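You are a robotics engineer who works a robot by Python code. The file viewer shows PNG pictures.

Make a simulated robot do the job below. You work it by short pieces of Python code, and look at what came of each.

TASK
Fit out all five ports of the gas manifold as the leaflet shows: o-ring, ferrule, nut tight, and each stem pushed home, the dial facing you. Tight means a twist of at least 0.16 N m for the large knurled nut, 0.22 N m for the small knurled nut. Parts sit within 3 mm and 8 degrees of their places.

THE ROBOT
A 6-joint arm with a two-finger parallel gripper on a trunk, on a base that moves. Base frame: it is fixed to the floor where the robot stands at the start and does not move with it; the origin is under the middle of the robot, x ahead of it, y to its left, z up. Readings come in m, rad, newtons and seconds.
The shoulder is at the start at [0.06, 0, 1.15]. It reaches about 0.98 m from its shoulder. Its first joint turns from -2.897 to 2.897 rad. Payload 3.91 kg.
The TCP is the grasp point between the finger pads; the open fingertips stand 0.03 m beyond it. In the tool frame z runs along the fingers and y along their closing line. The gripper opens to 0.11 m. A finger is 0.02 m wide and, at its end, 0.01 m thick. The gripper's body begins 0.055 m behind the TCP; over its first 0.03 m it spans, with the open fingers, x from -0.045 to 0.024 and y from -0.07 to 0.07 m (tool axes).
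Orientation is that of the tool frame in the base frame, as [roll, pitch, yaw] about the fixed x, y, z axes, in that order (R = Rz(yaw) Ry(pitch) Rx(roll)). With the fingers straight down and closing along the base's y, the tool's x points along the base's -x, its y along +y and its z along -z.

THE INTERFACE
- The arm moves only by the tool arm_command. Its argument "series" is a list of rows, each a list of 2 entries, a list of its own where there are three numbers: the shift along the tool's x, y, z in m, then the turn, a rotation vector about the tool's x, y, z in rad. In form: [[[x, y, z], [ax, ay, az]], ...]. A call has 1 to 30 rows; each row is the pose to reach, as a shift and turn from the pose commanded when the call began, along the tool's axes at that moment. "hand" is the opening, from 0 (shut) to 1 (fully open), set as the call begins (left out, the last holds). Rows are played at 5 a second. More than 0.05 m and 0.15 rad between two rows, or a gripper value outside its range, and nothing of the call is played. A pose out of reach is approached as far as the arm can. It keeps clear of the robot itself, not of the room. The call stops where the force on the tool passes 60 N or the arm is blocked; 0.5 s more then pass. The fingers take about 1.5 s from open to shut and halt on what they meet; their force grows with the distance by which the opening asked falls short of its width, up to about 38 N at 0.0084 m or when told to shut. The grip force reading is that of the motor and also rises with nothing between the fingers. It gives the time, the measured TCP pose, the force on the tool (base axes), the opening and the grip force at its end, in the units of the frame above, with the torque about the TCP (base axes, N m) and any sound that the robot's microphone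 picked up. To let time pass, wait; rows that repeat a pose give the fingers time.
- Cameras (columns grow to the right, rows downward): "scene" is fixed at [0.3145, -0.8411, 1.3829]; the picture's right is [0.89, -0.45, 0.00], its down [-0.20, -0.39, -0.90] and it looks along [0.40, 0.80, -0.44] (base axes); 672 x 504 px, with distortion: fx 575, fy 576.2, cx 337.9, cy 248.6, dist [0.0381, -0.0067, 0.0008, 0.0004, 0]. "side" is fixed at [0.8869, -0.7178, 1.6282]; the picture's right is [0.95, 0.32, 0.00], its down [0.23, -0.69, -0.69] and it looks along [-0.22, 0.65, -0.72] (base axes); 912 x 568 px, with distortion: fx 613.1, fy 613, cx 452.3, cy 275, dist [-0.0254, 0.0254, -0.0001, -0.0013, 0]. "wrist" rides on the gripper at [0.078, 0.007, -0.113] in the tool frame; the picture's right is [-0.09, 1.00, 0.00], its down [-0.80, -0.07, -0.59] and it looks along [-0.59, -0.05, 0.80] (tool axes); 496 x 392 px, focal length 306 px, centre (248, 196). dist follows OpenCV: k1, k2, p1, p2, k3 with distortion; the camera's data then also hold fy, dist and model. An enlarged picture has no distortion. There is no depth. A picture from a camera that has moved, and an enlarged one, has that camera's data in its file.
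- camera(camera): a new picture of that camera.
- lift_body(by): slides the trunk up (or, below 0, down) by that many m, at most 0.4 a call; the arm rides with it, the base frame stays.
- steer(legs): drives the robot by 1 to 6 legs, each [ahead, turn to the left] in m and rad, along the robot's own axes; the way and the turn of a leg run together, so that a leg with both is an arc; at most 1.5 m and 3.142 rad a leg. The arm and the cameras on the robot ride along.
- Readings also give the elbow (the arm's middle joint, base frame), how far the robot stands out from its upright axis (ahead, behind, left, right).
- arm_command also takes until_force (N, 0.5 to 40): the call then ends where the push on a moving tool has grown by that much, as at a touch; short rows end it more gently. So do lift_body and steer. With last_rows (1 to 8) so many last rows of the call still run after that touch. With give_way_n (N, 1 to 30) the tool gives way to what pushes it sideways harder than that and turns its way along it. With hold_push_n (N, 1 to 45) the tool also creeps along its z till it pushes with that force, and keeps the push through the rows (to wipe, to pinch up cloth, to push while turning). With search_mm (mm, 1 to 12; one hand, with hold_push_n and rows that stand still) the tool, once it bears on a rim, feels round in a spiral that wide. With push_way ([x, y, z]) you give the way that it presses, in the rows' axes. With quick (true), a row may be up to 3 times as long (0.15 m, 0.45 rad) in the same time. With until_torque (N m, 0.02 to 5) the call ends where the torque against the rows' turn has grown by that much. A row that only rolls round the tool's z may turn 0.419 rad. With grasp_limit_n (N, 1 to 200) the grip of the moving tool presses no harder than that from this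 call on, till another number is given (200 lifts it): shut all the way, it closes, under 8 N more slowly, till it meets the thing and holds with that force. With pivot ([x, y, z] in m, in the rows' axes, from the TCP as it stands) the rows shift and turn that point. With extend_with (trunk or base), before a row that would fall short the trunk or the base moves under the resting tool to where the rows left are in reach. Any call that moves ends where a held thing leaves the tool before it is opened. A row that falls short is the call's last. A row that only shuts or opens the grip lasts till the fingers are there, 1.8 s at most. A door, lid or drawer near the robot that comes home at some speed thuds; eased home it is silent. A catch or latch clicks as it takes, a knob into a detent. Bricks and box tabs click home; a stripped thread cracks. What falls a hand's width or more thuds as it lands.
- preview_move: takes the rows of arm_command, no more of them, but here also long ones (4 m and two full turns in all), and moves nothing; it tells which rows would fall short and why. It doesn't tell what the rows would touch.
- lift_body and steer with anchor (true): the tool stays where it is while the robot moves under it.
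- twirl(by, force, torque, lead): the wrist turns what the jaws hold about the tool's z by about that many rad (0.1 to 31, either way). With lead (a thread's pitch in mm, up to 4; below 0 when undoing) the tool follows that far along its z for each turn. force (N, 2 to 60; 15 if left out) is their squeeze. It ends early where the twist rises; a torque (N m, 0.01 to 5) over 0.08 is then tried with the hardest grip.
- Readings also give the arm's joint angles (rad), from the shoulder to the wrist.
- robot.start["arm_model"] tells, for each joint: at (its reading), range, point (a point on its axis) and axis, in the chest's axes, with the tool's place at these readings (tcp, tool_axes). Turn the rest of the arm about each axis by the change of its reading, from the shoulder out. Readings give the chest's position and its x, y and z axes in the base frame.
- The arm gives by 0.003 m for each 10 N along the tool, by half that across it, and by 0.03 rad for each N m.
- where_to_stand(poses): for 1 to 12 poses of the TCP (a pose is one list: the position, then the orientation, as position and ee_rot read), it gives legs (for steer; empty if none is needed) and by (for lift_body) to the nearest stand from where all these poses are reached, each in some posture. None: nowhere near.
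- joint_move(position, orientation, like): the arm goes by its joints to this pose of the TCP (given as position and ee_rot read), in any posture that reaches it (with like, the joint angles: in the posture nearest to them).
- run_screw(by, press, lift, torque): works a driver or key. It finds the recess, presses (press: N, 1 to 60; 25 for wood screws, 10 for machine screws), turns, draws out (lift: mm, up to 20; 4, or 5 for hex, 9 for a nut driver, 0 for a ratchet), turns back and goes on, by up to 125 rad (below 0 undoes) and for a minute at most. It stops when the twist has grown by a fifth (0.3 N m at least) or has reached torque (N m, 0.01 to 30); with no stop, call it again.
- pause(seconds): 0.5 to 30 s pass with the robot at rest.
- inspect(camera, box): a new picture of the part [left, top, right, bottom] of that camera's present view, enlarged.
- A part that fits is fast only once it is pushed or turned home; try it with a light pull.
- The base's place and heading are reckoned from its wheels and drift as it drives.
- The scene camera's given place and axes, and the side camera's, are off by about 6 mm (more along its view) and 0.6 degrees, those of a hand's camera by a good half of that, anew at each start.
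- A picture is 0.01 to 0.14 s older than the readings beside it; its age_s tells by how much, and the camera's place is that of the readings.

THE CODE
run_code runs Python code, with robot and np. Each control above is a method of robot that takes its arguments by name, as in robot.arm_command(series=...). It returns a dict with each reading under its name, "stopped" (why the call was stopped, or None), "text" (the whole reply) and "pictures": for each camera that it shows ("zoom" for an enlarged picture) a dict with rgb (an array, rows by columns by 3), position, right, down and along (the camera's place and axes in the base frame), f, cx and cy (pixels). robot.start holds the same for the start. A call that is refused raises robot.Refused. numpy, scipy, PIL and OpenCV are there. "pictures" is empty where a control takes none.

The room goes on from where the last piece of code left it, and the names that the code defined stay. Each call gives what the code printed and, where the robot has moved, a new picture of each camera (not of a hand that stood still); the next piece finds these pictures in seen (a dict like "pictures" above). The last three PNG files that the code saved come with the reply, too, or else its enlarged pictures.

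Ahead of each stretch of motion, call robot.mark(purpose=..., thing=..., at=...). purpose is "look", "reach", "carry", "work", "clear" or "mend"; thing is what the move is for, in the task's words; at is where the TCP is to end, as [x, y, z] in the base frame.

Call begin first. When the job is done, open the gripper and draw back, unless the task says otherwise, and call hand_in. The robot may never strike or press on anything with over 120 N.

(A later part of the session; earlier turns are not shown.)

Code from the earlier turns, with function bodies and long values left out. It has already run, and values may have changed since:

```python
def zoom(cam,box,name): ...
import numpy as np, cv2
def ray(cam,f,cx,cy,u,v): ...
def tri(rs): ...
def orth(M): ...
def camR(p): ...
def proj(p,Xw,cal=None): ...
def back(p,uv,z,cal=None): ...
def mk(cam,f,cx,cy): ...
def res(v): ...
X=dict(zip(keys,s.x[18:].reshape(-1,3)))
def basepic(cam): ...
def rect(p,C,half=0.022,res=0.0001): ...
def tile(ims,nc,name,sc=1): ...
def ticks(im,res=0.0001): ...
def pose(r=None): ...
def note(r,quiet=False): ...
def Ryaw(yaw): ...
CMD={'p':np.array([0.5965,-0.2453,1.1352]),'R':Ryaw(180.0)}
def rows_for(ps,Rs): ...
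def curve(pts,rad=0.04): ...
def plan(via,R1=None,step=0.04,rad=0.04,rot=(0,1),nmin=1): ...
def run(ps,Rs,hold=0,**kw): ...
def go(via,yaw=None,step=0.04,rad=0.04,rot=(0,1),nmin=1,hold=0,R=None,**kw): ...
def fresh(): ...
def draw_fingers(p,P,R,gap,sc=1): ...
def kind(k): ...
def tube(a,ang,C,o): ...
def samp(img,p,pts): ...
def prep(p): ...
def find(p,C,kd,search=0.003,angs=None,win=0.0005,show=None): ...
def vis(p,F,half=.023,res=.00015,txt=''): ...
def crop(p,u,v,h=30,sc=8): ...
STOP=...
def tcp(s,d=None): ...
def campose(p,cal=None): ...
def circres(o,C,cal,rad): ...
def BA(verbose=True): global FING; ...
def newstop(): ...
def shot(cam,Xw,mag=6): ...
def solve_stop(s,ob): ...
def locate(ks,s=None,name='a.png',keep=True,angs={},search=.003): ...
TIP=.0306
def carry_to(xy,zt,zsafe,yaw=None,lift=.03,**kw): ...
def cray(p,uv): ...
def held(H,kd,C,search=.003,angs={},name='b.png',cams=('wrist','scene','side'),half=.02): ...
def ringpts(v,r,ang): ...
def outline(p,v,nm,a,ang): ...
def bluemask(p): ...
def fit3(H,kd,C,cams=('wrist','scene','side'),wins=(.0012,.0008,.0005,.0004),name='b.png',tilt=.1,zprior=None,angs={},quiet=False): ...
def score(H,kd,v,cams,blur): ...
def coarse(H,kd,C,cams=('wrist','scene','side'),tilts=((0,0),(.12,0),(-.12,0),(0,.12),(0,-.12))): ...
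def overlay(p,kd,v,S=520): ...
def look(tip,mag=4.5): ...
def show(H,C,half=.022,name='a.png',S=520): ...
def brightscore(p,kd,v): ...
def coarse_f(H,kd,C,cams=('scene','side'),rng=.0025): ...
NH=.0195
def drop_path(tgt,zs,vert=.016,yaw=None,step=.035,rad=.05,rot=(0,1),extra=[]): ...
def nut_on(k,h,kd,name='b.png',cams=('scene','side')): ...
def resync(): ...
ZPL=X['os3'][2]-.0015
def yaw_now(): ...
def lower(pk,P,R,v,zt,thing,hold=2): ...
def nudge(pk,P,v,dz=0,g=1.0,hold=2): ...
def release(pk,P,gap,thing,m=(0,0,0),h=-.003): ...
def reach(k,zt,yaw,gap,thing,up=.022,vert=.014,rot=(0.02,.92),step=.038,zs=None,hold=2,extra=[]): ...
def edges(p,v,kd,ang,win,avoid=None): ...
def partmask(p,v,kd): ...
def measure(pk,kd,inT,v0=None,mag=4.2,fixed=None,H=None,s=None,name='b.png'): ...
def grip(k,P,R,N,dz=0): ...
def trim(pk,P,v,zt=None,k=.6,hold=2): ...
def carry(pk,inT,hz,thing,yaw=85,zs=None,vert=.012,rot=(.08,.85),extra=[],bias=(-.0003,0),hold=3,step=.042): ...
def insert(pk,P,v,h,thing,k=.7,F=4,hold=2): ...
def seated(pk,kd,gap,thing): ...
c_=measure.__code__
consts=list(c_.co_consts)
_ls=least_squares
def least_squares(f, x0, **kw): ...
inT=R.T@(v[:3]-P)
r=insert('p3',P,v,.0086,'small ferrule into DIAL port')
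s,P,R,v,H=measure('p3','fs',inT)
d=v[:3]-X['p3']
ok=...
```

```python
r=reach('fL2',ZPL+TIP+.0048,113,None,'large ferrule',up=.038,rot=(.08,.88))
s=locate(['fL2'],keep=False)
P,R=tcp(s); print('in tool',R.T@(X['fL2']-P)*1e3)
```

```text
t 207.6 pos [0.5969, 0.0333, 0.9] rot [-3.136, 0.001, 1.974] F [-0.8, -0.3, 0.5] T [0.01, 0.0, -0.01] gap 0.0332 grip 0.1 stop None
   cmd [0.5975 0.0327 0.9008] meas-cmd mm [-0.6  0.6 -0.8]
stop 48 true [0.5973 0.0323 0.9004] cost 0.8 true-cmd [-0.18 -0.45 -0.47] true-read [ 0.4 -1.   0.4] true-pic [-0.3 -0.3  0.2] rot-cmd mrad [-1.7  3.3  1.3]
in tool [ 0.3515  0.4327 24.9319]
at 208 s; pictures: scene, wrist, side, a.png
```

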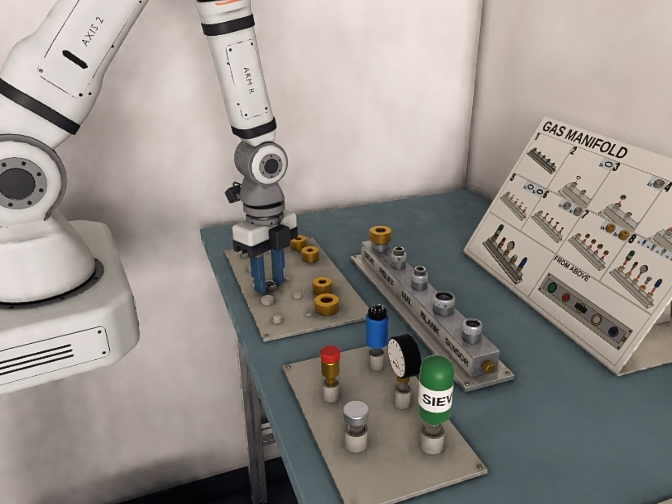

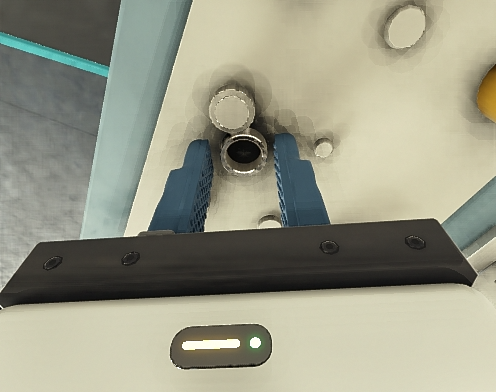

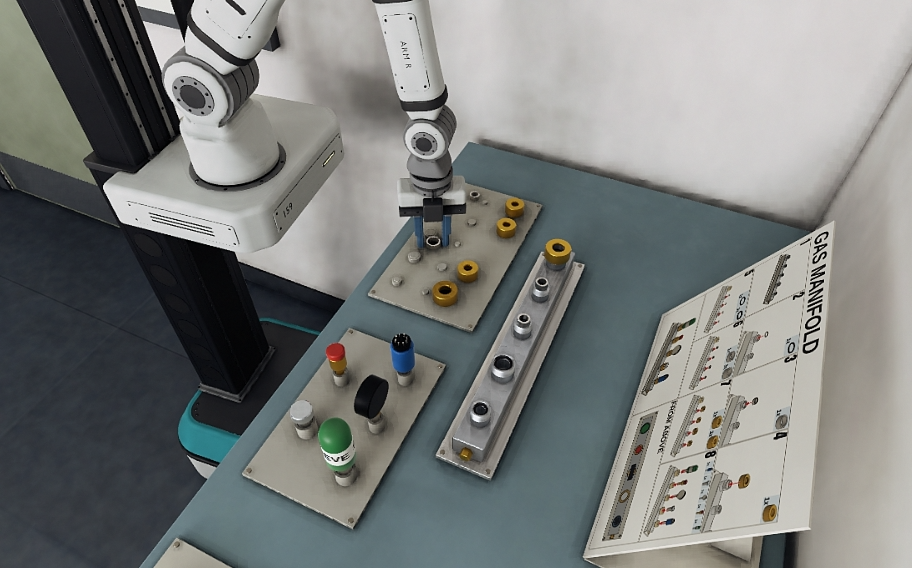

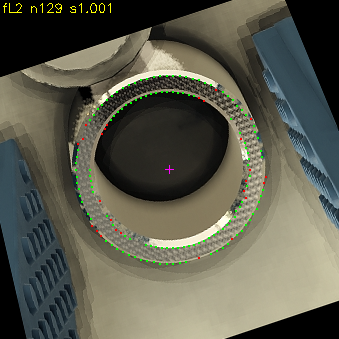

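```python
inT,r=grip('fL2',P,R,10); inT[2]-=.0003; print(inT)
if r['finger_gap']>.022:
    r=carry('p4',inT,inT[2]+.010+.0018,'large ferrule to BLANK port',bias=(-.0003,-.0002),yaw=88)
    s,P,R,v,H=measure('p4','fL',inT)
```

```text
t 208.8 pos [0.5973, 0.0334, 0.8995] rot [-3.136, 0.001, 1.974] F [-0.4, -0.4, -0.1] T [-0.02, -0.01, 0.02] gap 0.0246 grip 9.9 stop None
   cmd [0.5977 0.0328 0.9005] meas-cmd mm [-0.4  0.6 -1. ]
[ 0.     -0.0001  0.0248]
t 212.9 pos [0.7945, -0.2222, 0.966] rot [3.14, -0.002, 1.543] F [-0.9, 0.2, 0.1] T [-0.06, -0.01, 0.02] gap 0.0246 grip 9.8 stop None
   cmd [ 0.7928 -0.2215  0.9662] meas-cmd mm [ 1.7 -0.7 -0.2]
true [ 0.7936 -0.2212  0.9661] true-cmd [ 0.76  0.37 -0.09] in tool [ 0.53 -0.09 24.45] tilt [-1. -0.] {'wrist': 146, 'port': 84, 'side': 126} 
   PART-PORT [ 0.57  0.71 12.09]
at 213 s; pictures: scene, wrist, side, b.png
```

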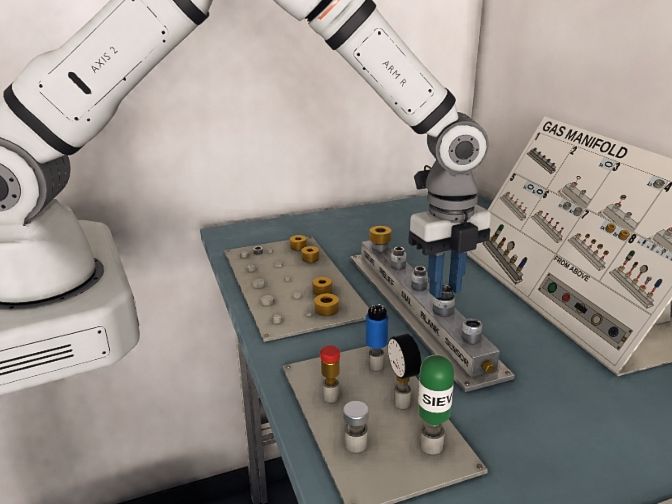

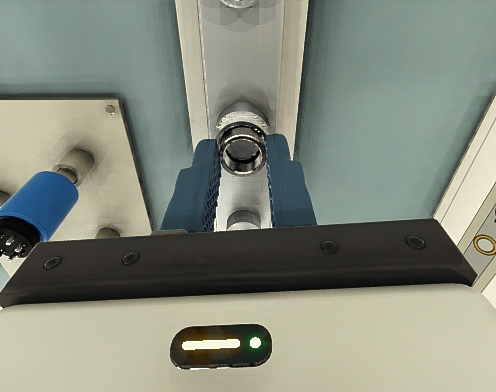

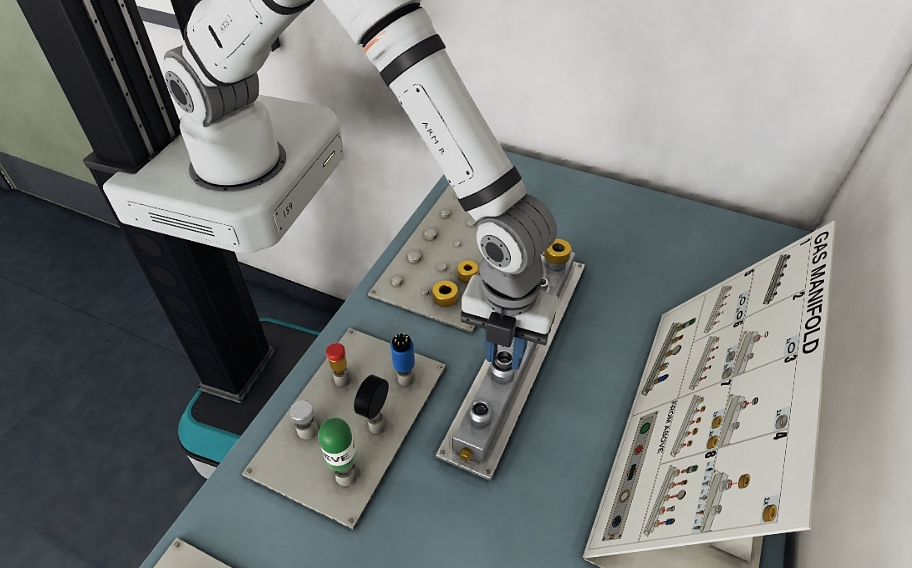

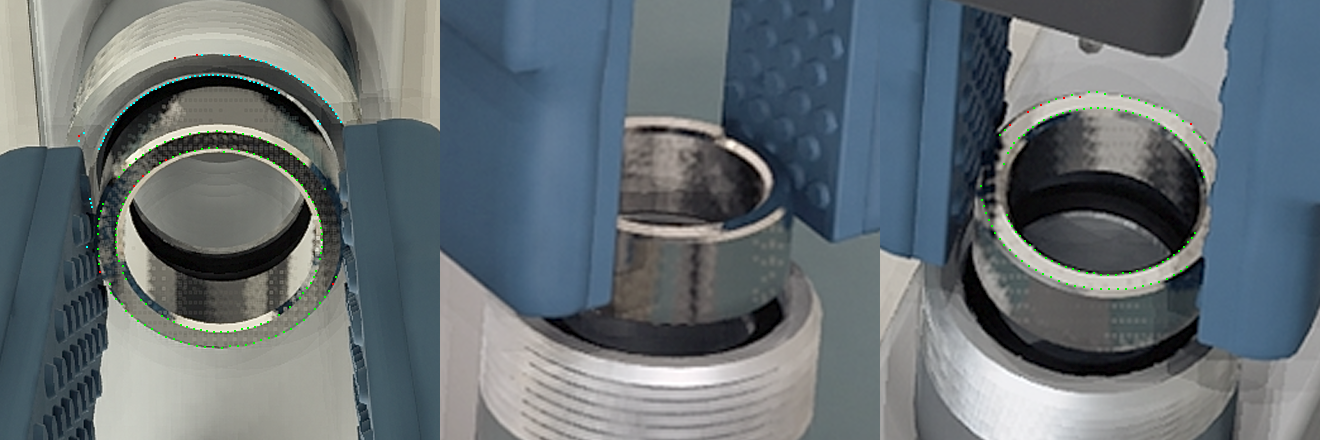

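```python
inT=R.T@(v[:3]-P)
r=insert('p4',P,v,.0086,'large ferrule into BLANK port')
s,P,R,v,H=measure('p4','fL',inT); d=v[:3]-X['p4']
ok=False
if np.hypot(*d[:2])<.0009 and d[2]<.0094: ok=seated('p4','fL',.033,'large ferrule')
print(ok)
```

```text
insert [-0.35 -0.6  -3.51]
t 214.3 pos [0.7933, -0.2213, 0.963] rot [3.14, -0.002, 1.543] F [-0.4, -0.7, -0.2] T [-0.01, 0.0, 0.02] gap 0.0246 grip 10.5 stop None
   cmd [ 0.793  -0.2219  0.9626] meas-cmd mm [0.3 0.6 0.4]
true [ 0.7929 -0.2213  0.9631] true-cmd [-0.14  0.57  0.43] in tool [ 0.66 -0.11 24.22] tilt [-1.1 -0.4] {'wrist': 144, 'port': 70, 'side': 133} 
   PART-PORT [-0.15  0.71  9.26]
t 215.1 pos [0.7931, -0.2212, 0.9625] rot [3.138, 0.0, 1.535] F [-0.1, 0.2, 0.4] T [0.0, 0.0, 0.01] gap 0.0325 grip 0.1 stop None
   cmd [ 0.793  -0.2219  0.9626] meas-cmd mm [ 0.1  0.7 -0.1]
true [ 0.7927 -0.2212  0.9624] true-cmd [-0.28  0.65 -0.21] in tool [ 0.45 -0.19 24.37] tilt [-0.1 -0.1] {'wrist': 154, 'port': 123, 'side': 173} 
   PART-PORT [-0.37  0.56  8.46]
True
at 215 s; pictures: scene, wrist, side, b.png, c.png
```

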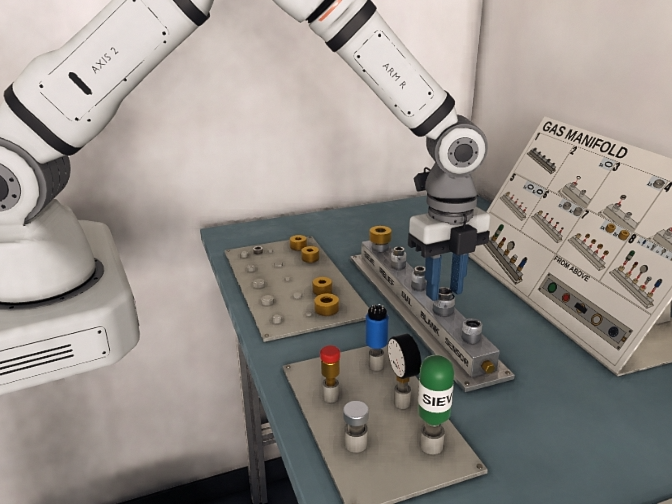

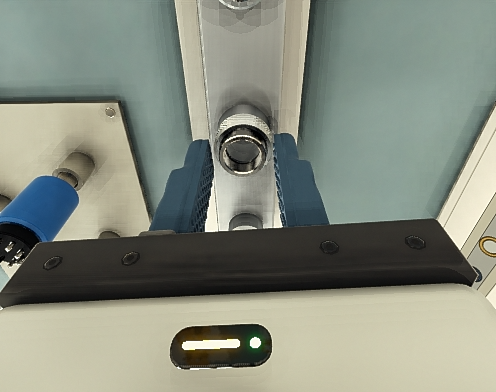

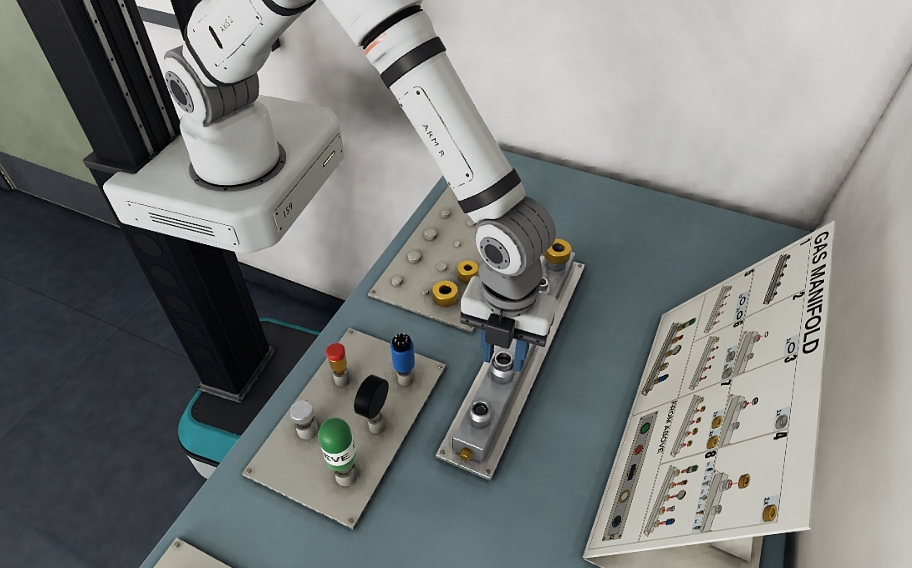

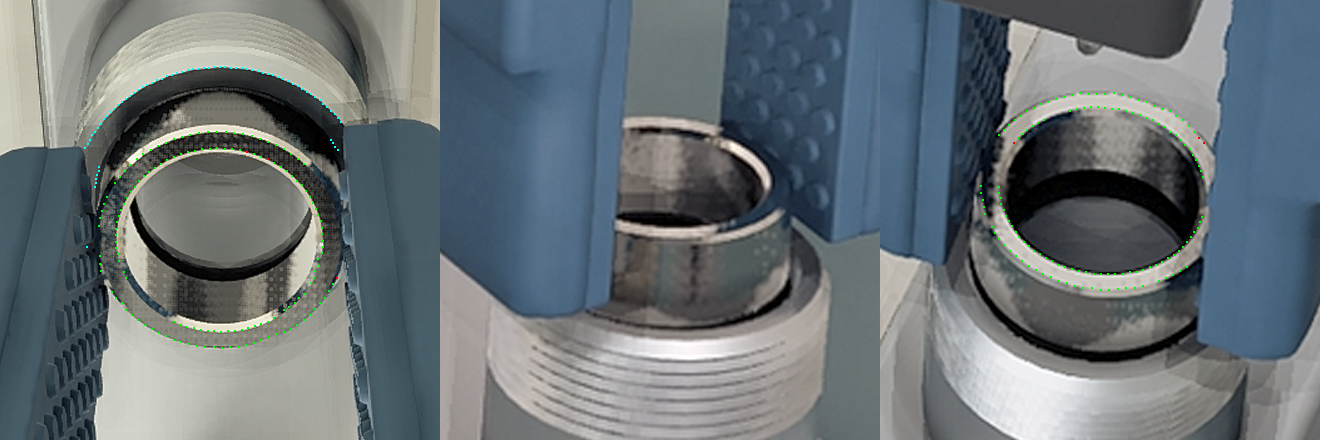

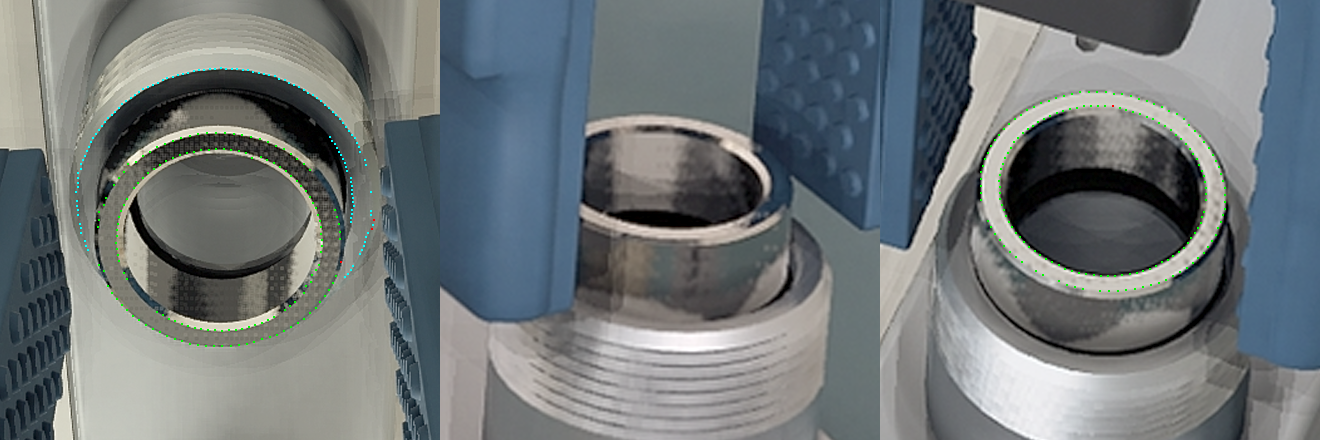

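```python
r=reach('fs1',ZPL+TIP+.0048,146,None,'small ferrule',up=.04,rot=(.08,.88),step=.045,zs=.96)
s=locate(['fs1'],keep=False)
P,R=tcp(s); print('in tool',R.T@(X['fs1']-P)*1e3)
```

```text
t 219.2 pos [0.6276, 0.1803, 0.9006] rot [-3.14, 0.004, 2.544] F [-0.1, -0.3, -0.8] T [0.02, -0.02, -0.02] gap 0.0325 grip 0.1 stop None
   cmd [0.6287 0.1824 0.9008] meas-cmd mm [-1.1 -2.1 -0.2]
stop 52 true [0.6277 0.1818 0.9008] cost 0.8 true-cmd [-1.07 -0.57 -0.06] true-read [0.1 1.5 0.2] true-pic [0.1 0.6 0.8] rot-cmd mrad [-2.7 -1.6 -2.5]
in tool [-0.4902  1.1066 25.31  ]
at 219 s; pictures: scene, wrist, side, a.png
```

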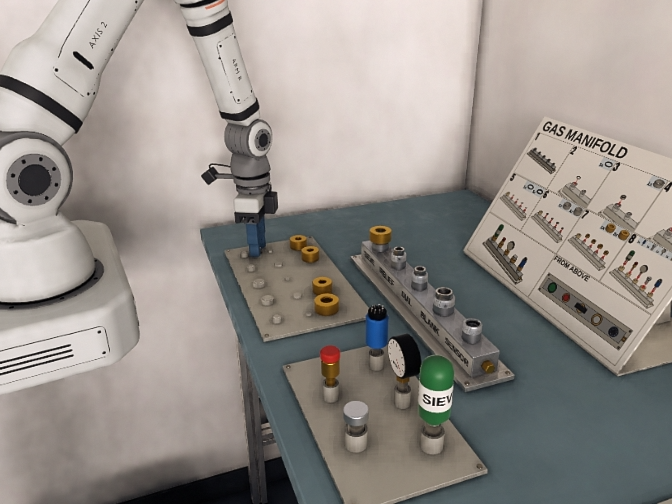

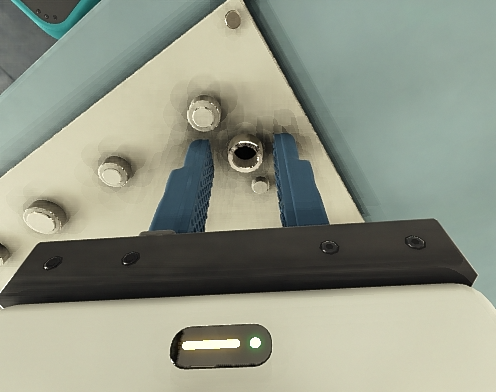

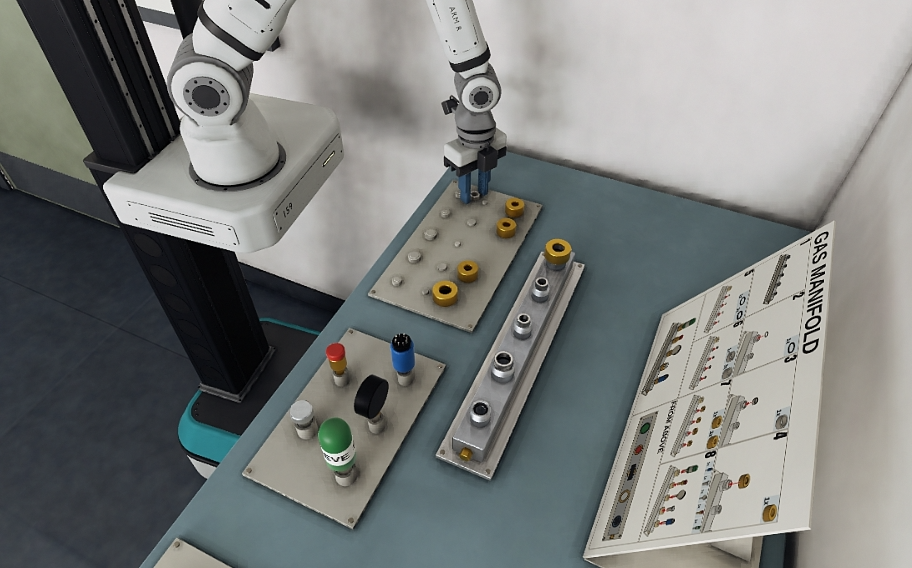

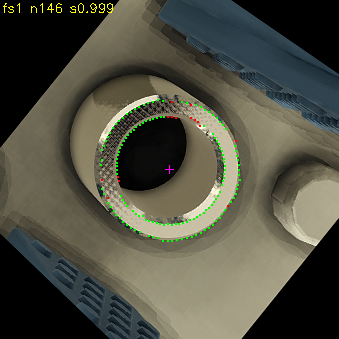

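```python
inT,r=grip('fs1',P,R,10); inT[2]-=.0004; print(inT)
if r['finger_gap']>.016:
    r=carry('p5',inT,inT[2]+.010+.0018,'small ferrule to SENSOR port',bias=(-.0005,-.0002),yaw=88)
    s,P,R,v,H=measure('p5','fs',inT)
```

```text
t 220.6 pos [0.6287, 0.1824, 0.9] rot [-3.14, 0.003, 2.552] F [0.4, 0.5, 0.7] T [0.02, -0.01, 0.01] gap 0.0186 grip 9.2 stop None
   cmd [0.6288 0.1826 0.9008] meas-cmd mm [-0.1 -0.2 -0.8]
[ 0.     -0.0001  0.0249]
t 225.9 pos [0.7833, -0.3001, 0.9662] rot [3.136, 0.0, 1.539] F [-0.4, 0.0, 0.0] T [0.01, 0.01, -0.01] gap 0.0185 grip 8.2 stop None
   cmd [ 0.7838 -0.3011  0.9663] meas-cmd mm [-0.5  1.  -0.1]
true [ 0.784  -0.3008  0.9662] true-cmd [ 0.15  0.25 -0.04] in tool [-0.63 -0.14 24.42] tilt [0.2 0.5] {'wrist': 122, 'port': 107, 'side': 109} 
   PART-PORT [-0.3  -0.59 12.28]
at 226 s; pictures: scene, wrist, side, b.png
```

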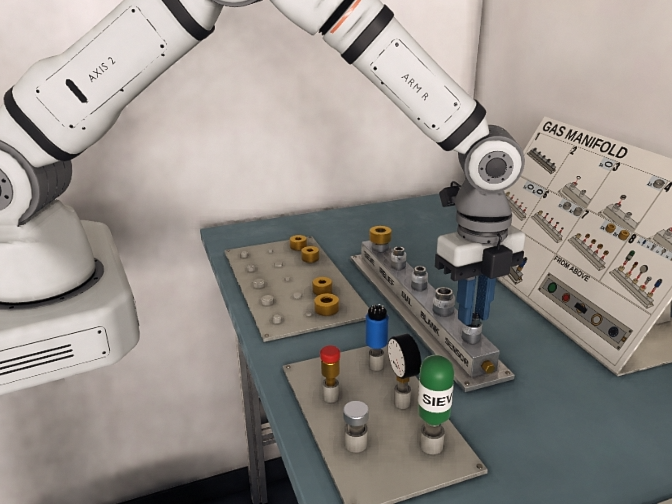

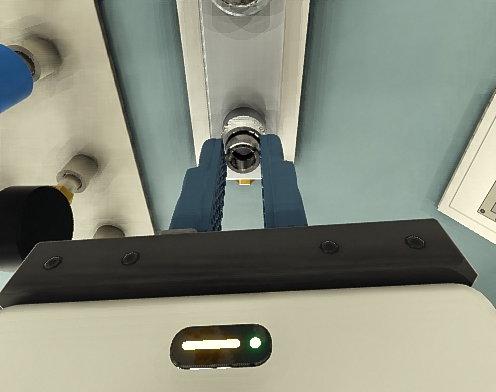

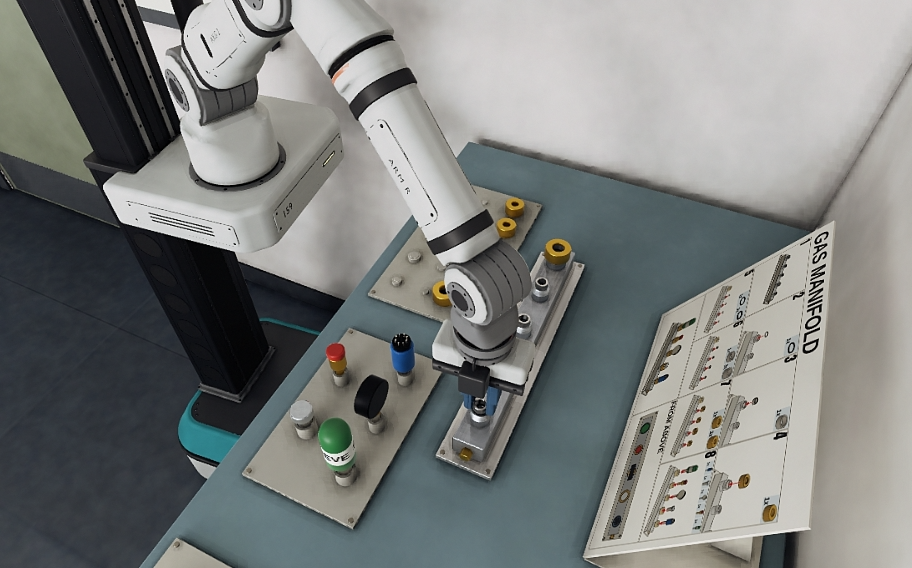

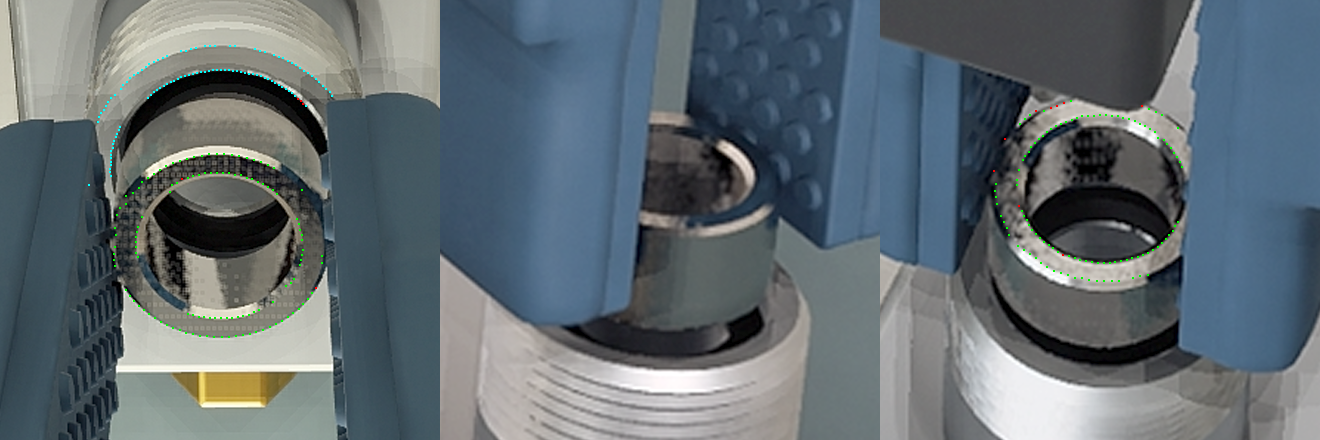

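```python
inT=R.T@(v[:3]-P)
r=insert('p5',P,v,.0086,'small ferrule into SENSOR port')
s,P,R,v,H=measure('p5','fs',inT); d=v[:3]-X['p5']
ok=False
if np.hypot(*d[:2])<.0009 and d[2]<.0094: ok=seated('p5','fs',.044,'small ferrule')
print(ok)
```

```text
insert [ 0.34  0.67 -3.69]
t 227.5 pos [0.7848, -0.2996, 0.9633] rot [3.136, 0.0, 1.539] F [0.5, -0.1, -0.7] T [-0.05, -0.02, 0.01] gap 0.0185 grip 8.4 stop None
   cmd [ 0.7843 -0.3002  0.9626] meas-cmd mm [0.5 0.6 0.7]
true [ 0.7848 -0.3004  0.9633] true-cmd [ 0.53 -0.22  0.73] in tool [-0.69 -0.11 24.5 ] tilt [-0.1  0.2] {'wrist': 128, 'port': 57, 'side': 110} 
   PART-PORT [ 0.57 -0.27  9.25]
t 228.5 pos [0.785, -0.2997, 0.963] rot [3.136, 0.0, 1.539] F [-0.2, 0.5, 0.4] T [-0.02, -0.01, -0.03] gap 0.0445 grip 0.1 stop None
   cmd [ 0.7843 -0.3002  0.9626] meas-cmd mm [0.7 0.5 0.4]
true [ 0.785  -0.3005  0.9629] true-cmd [ 0.68 -0.29  0.36] in tool [-0.42 -0.55 24.47] tilt [-0.9 -1.2] {'wrist': 138, 'port': 138, 'side': 151} 
   PART-PORT [ 0.28 -0.06  8.91]
True
at 229 s; pictures: scene, wrist, side, b.png, c.png
```

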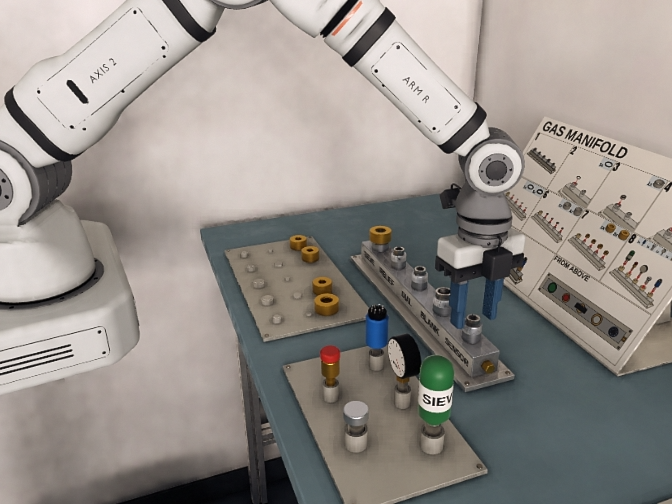

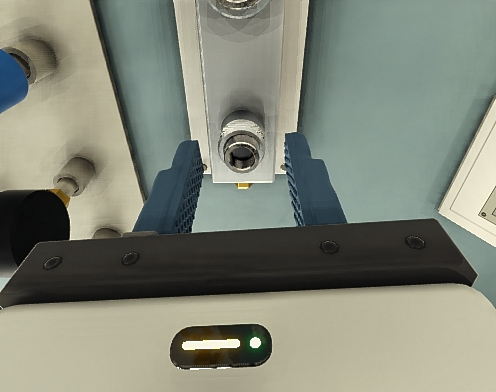

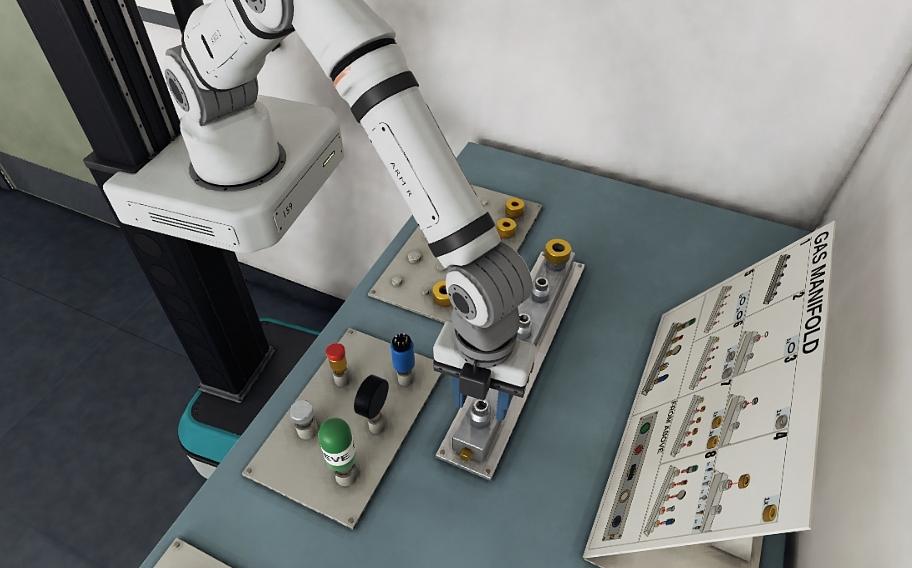

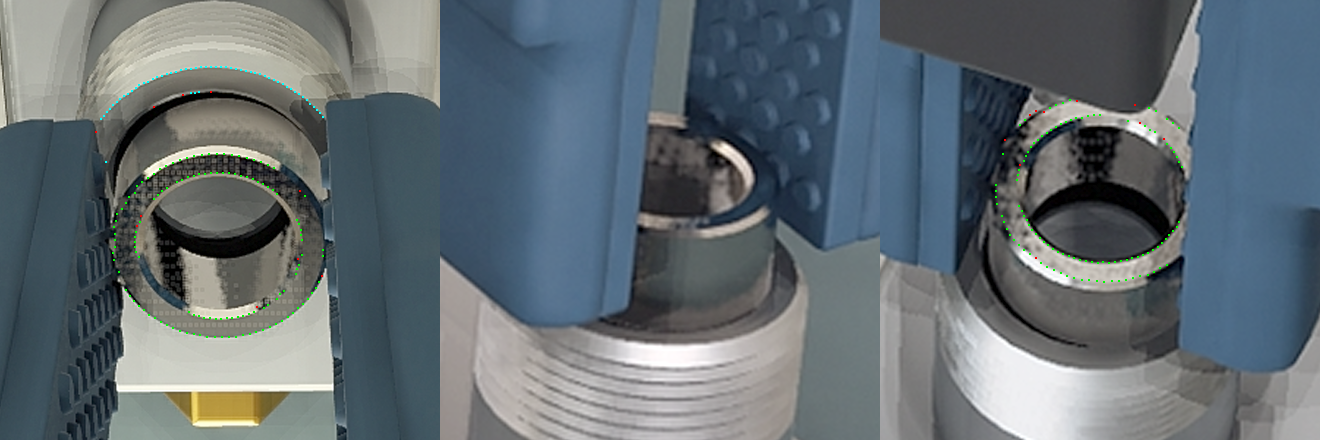

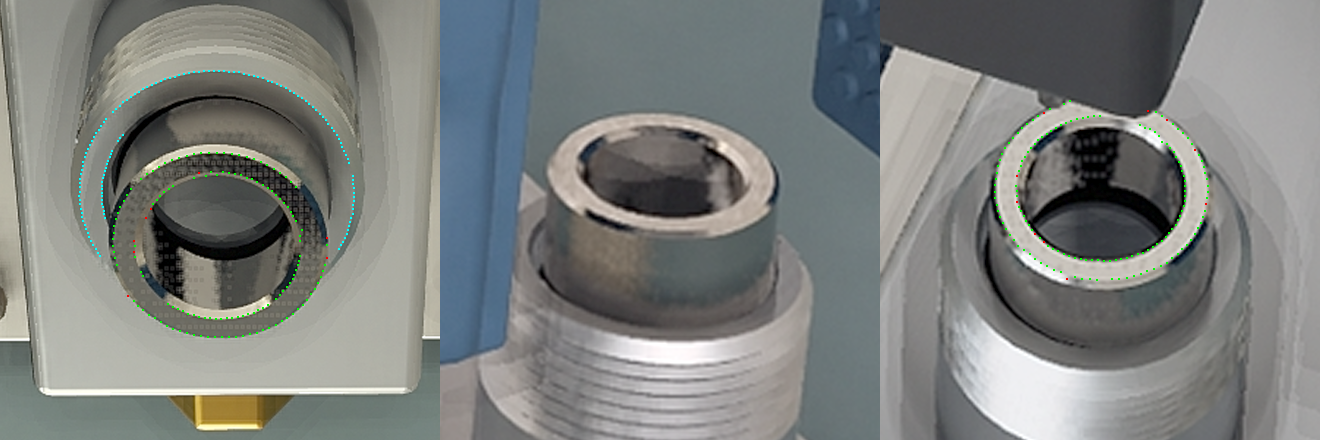

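```python
r=reach('ns3',ZPL+TIP+.004,204,None,'small knurled nut',up=.04,rot=(.04,.92),step=.04,zs=.965,vert=.02)
s=locate(['ns3'],keep=False)
P,R=tcp(s); print('in tool',R.T@(X['ns3']-P)*1e3)
```

```text
t 234.2 pos [0.678, -0.0189, 0.901] rot [-3.136, -0.001, -2.723] F [0.2, -0.5, -0.5] T [-0.04, 0.0, 0.01] gap 0.0445 grip 0.1 stop None
   cmd [ 0.6788 -0.0198  0.9   ] meas-cmd mm [-0.8  0.9  1. ]
stop 56 true [ 0.6776 -0.0199  0.9005] cost 0.5 true-cmd [-1.24 -0.05  0.43] true-read [-0.4 -1.  -0.5] true-pic [ 1.5 -0.3  0.5] rot-cmd mrad [-3.4 -0.8 -0.7]
in tool [-1.1672 -0.4061 15.5056]
at 234 s; pictures: scene, wrist, side, a.png
```

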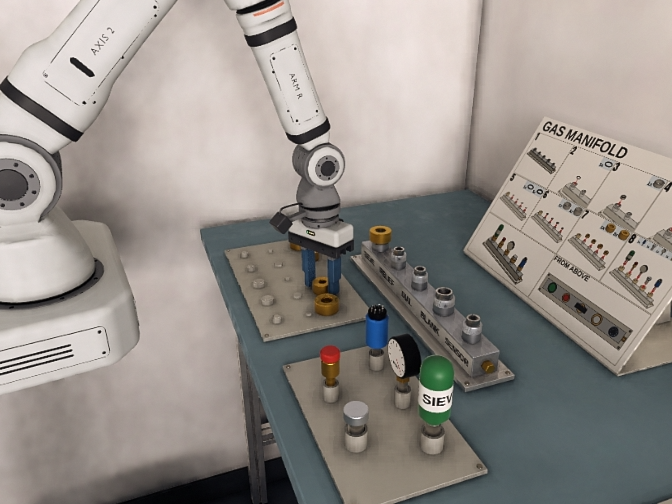

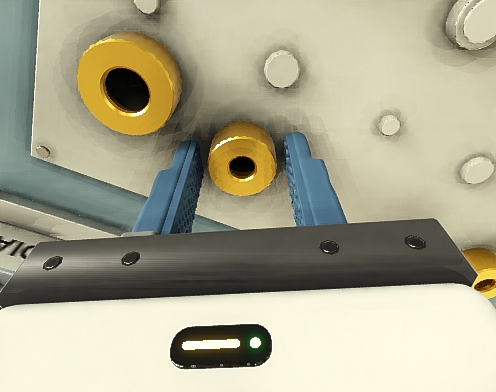

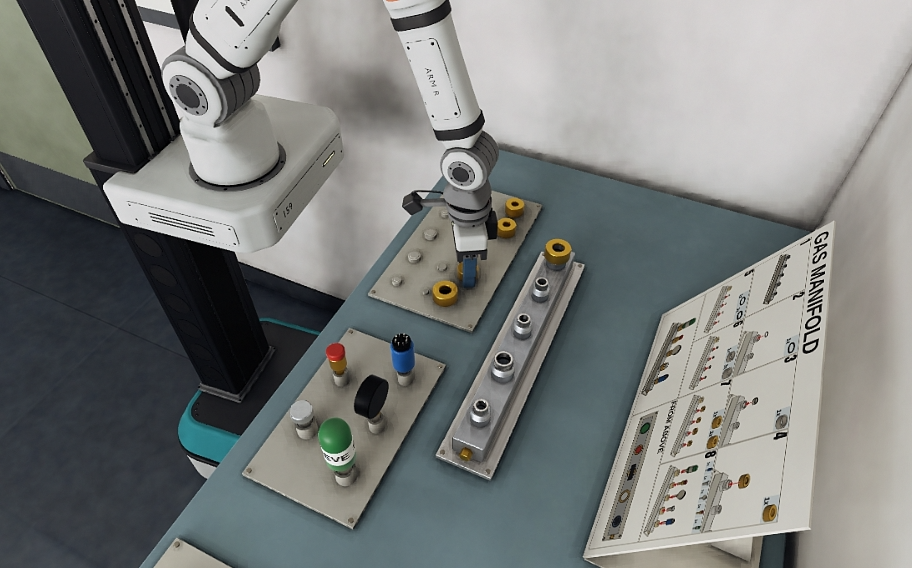

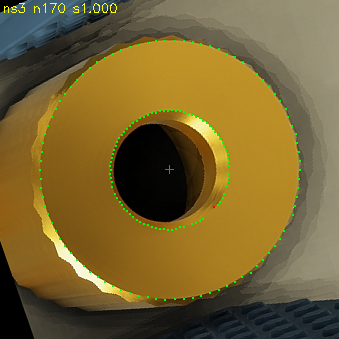

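```python
inT,r=grip('ns3',P,R,15); print(inT)
def nutmeasure(pk,kd,inT,feats,cams=('wrist','scene','side')):
    s=newstop(); S=STOP[s]; S['p']=(S['read']+S['pic']+CMD['p'])/3
    s=locate(feats,s=s,search=.002,keep=False)
    P,R=tcp(s); H=look(P+R@inT-[0,0,.003],3.3)
    v=fit3(H,kd,P+R@inT,cams=cams,wins=(.001,.0007,.0005,.0004,.0003),tilt=.02); print('in tool',np.round(R.T@(v[:3]-P)*1e3,2),'PART-PORT',np.round((v[:3]-X[pk])*1e3,2))
    return s,P,R,v,H
if r['finger_gap']>.032:
    r=carry('p2',inT,inT[2]+NH+.003,'small knurled nut to RELIEF port',bias=(-.0007,0),yaw=204,vert=.014)
    s,P,R,v,H=nutmeasure('p2','ns',inT,['nLa'])
```

```text
t 235.3 pos [0.6786, -0.019, 0.901] rot [-3.138, -0.001, -2.723] F [-0.4, -0.1, -0.2] T [-0.03, 0.04, 0.0] gap 0.0353 grip 14.6 stop None
   cmd [ 0.6787 -0.0197  0.9003] meas-cmd mm [-0.1  0.7  0.7]
[ 0.     -0.0001  0.0153]
t 238.5 pos [0.8106, -0.0621, 0.9671] rot [-3.138, -0.001, -2.723] F [-0.4, -0.6, -0.8] T [0.04, -0.02, 0.01] gap 0.0353 grip 14.5 stop None
   cmd [ 0.8099 -0.0621  0.9674] meas-cmd mm [ 0.7  0.  -0.3]
stop 57 true [ 0.8098 -0.0622  0.9671] cost 0.0 true-cmd [-0.1  -0.14 -0.32] true-read [-0.8 -0.1  0. ] true-pic [0.5 0.4 0.3] rot-cmd mrad [-3.2 -0.3 -0.1]
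fit3 ns [ 0.8099 -0.0624  0.9521] tilt deg [0. 0.] {'wrist': 159, 'scene': 130, 'side': 38}
in tool [-0.08 -0.14 15.05] PART-PORT [-0.73 -0.15 22.47]
at 239 s; pictures: scene, wrist, side, a.png, b.png
```

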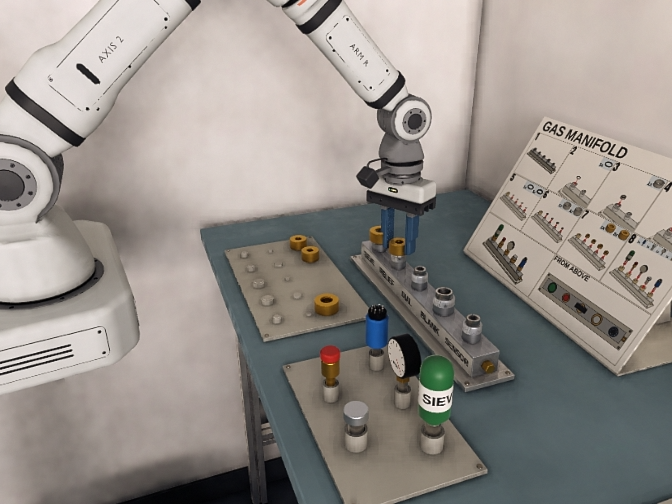

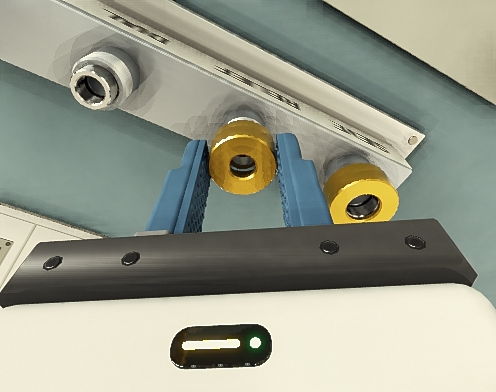

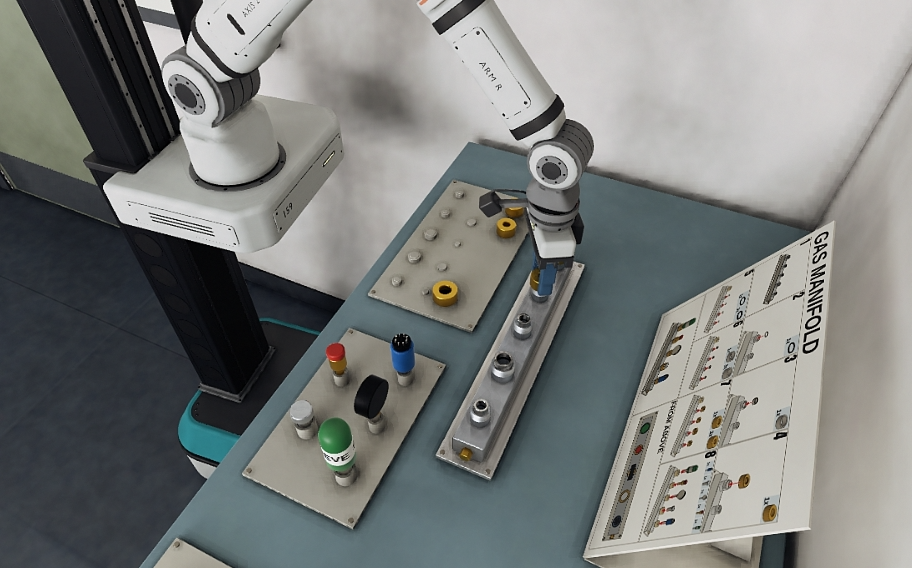

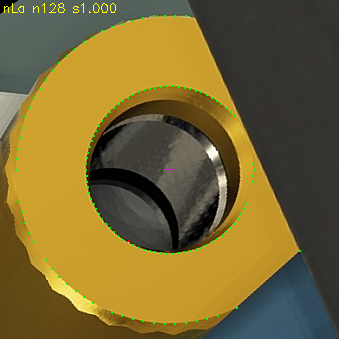

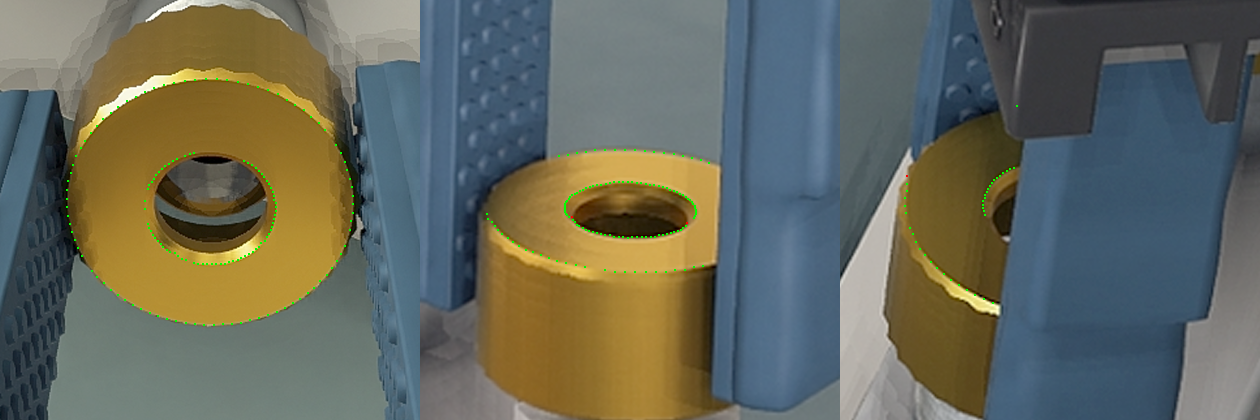

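```python
def nutdown(pk,P,v,thing,k=.7):
    e=P-CMD['p']; Pf=CMD['p']+k*e; CMD['p']=Pf.copy(); d=X[pk]-v[:3]; base=np.r_[P[:2]+d[:2],Pf[2]]; h=-d[2]-.0165
    print('shift',np.round((base-Pf)*1e3,2),'h',h)
    zs=[-.0005]+list(-np.linspace(.0005,h-.0015,4)[1:])+list(-np.arange(h-.0008,h+.0035,.0007))
    robot.mark(purpose='carry',thing=thing,at=(base-[0,0,h]).tolist())
    r=robot.arm_command(series=rows_for([base+[0,0,z] for z in zs],[CMD['R']]*len(zs)),until_force=4); note(r)
    CMD['p']=np.r_[base[:2],r['position'][2]]; return r
inT=R.T@(v[:3]-P)
r=nutdown('p2',P,v,'small knurled nut onto RELIEF port')
s,P,R,v,H=nutmeasure('p2','ns',inT,['nLa'])
```

```text
shift [0.7  0.11 0.  ] h 0.005966246629591179
t 240.6 pos [0.8113, -0.062, 0.9606] rot [-3.138, -0.003, -2.723] F [-1.5, -0.1, -0.5] T [-0.01, 0.05, 0.0] gap 0.0353 grip 14.4 stop stopped in row 8: the force on the tool changed by as much as was asked; the commanded pose now lies on the row's line, as far along as the tool got
stop 58 true [ 0.8105 -0.0621  0.9608] cost 0.1 true-cmd [-0.01  0.02  0.23] true-read [-0.8 -0.1  0.2] true-pic [0.7 1.2 0.2] rot-cmd mrad [-3.2  0.3  0.3]
fit3 ns [ 0.8106 -0.0622  0.9456] tilt deg [ 0.1 -0. ] {'wrist': 160, 'scene': 132, 'side': 38}
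in tool [-0.1  -0.13 15.28] PART-PORT [-0.    0.03 15.97]
at 241 s; pictures: scene, wrist, side, a.png, b.png
```

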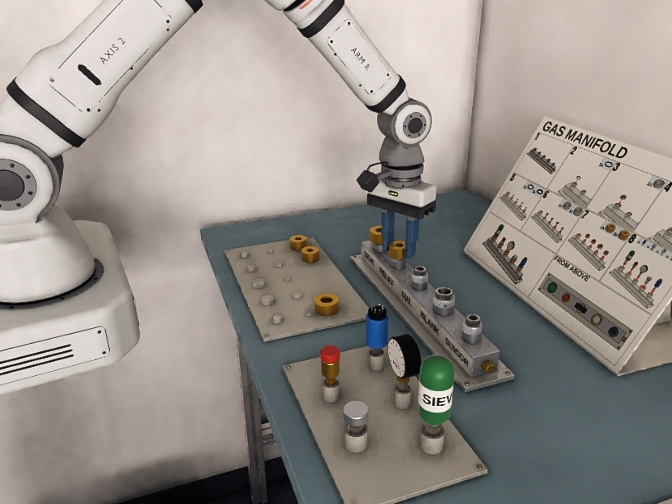

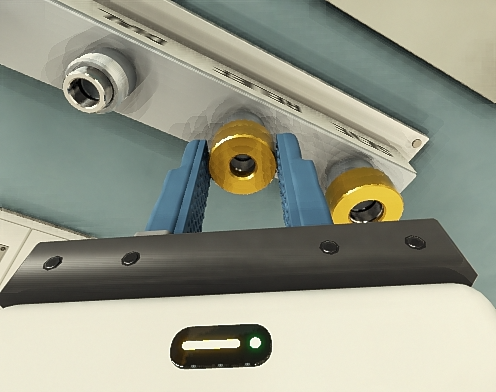

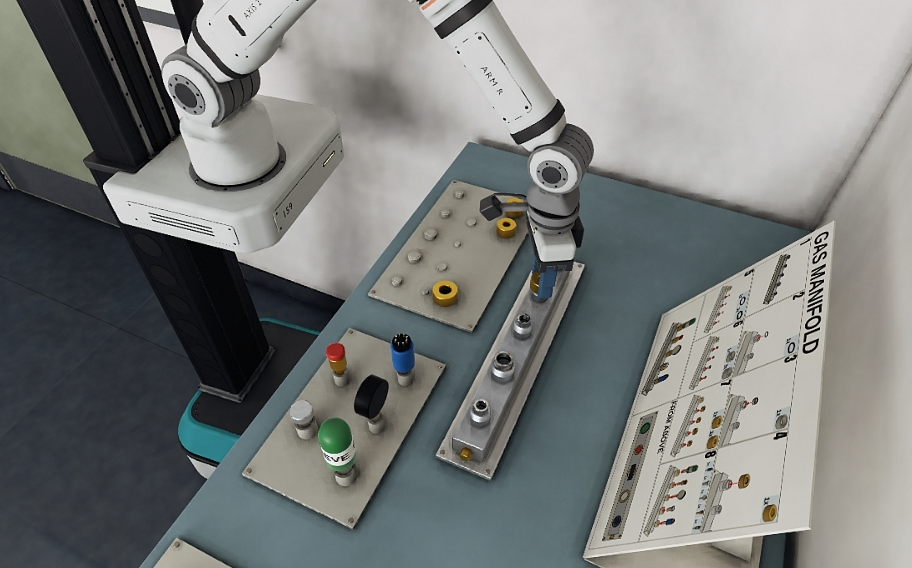

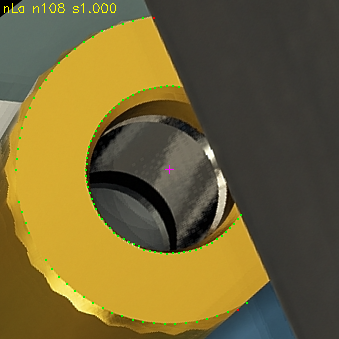

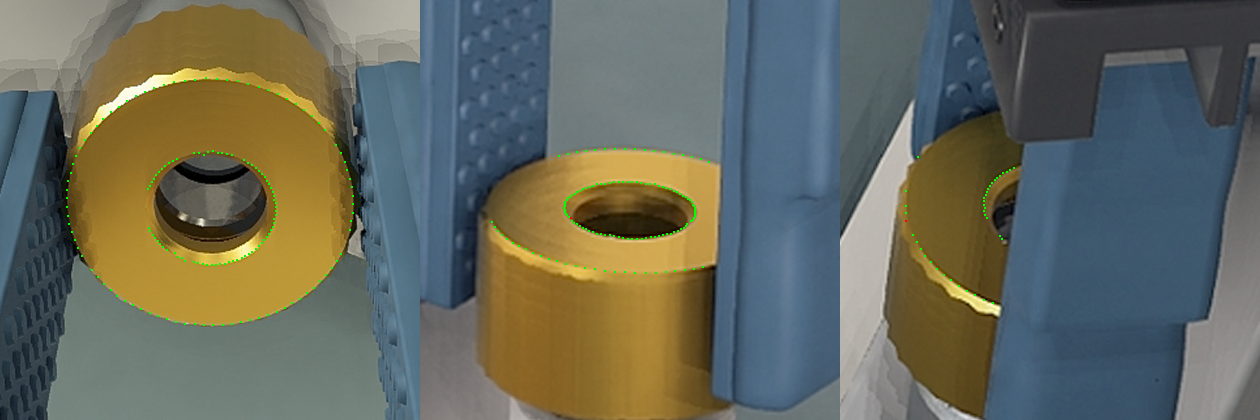

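```python
def screw(pk,kd,tq,thing):
    robot.mark(purpose='work',thing=thing,at=(X[pk]+[0,0,.0116+.0153]).tolist())
    for i in range(2):
        r=note(robot.twirl(by=25 if i==0 else 12,force=15,torque=tq,lead=1.5)); print([l for l in r['text'].split('\n') if l.split(':')[0] not in ('clock','position','ee_rot','wrist_force','ft_torque','finger_gap','gripper_force','elbow','trunk travel left (down, up)','robot x, y, heading','stands out','chest position','chest axes')])
        if r['stopped']: break
    resync(); s=newstop(); STOP[s]['R']=orth(STOP[s]['Rread']+STOP[s]['Rpic'])
    key=kd+'_'+pk; X[key]=X[pk]+[0,0,.01163]
    v,H=nut_on(pk,.0118,kd,cams=('scene',)if False else ('scene','side'))
    X[key][2]=v[2]; s=locate([key],s=s,keep=False,search=.002)
    P,R=tcp(s); CMD['p']=P.copy(); CMD['R']=R.copy(); return r
r=screw('p2','ns',.32,'small knurled nut on RELIEF port')
```

```text
t 302.6 pos [0.8113, -0.0619, 0.9562] rot [-3.126, 0.006, 0.424] F [-0.5, 0.2, 0.6] T [-0.03, -0.01, 0.0] gap 0.0542 grip 0.0 stop None
['mean force: [-0.16, 0.1, -0.34]', 'joint angles: [0.115, 0.744, 0.0, 1.693, 0.014, 0.719, 2.592]', 'fingers rolled: 18.85', 'strokes: 7']
t 361.4 pos [0.8116, -0.0616, 0.9563] rot [-3.133, -0.003, 0.87] F [-0.5, 0.4, -0.4] T [-0.01, 0.03, 0.03] gap 0.0527 grip 0.1 stop None
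['mean force: [0.49, 0.29, -0.32]', 'joint angles: [0.112, 0.742, 0.0, 1.698, 0.012, 0.707, 2.149]', 'fingers rolled: 12.008', 'strokes: 5']
p2 nut-port [-0.01 -0.04 11.44] tilt [ 0.  -0.1]
stop 59 true [ 0.8113 -0.0611  0.9561] cost 0.4 true-cmd [-0.27  0.45 -0.25] true-read [-0.3  0.5 -0.2] true-pic [-0.8  0.3 -0.3] rot-cmd mrad [0.2 0.2 1.2]
at 361 s; pictures: scene, wrist, side, b.png, a.png
```

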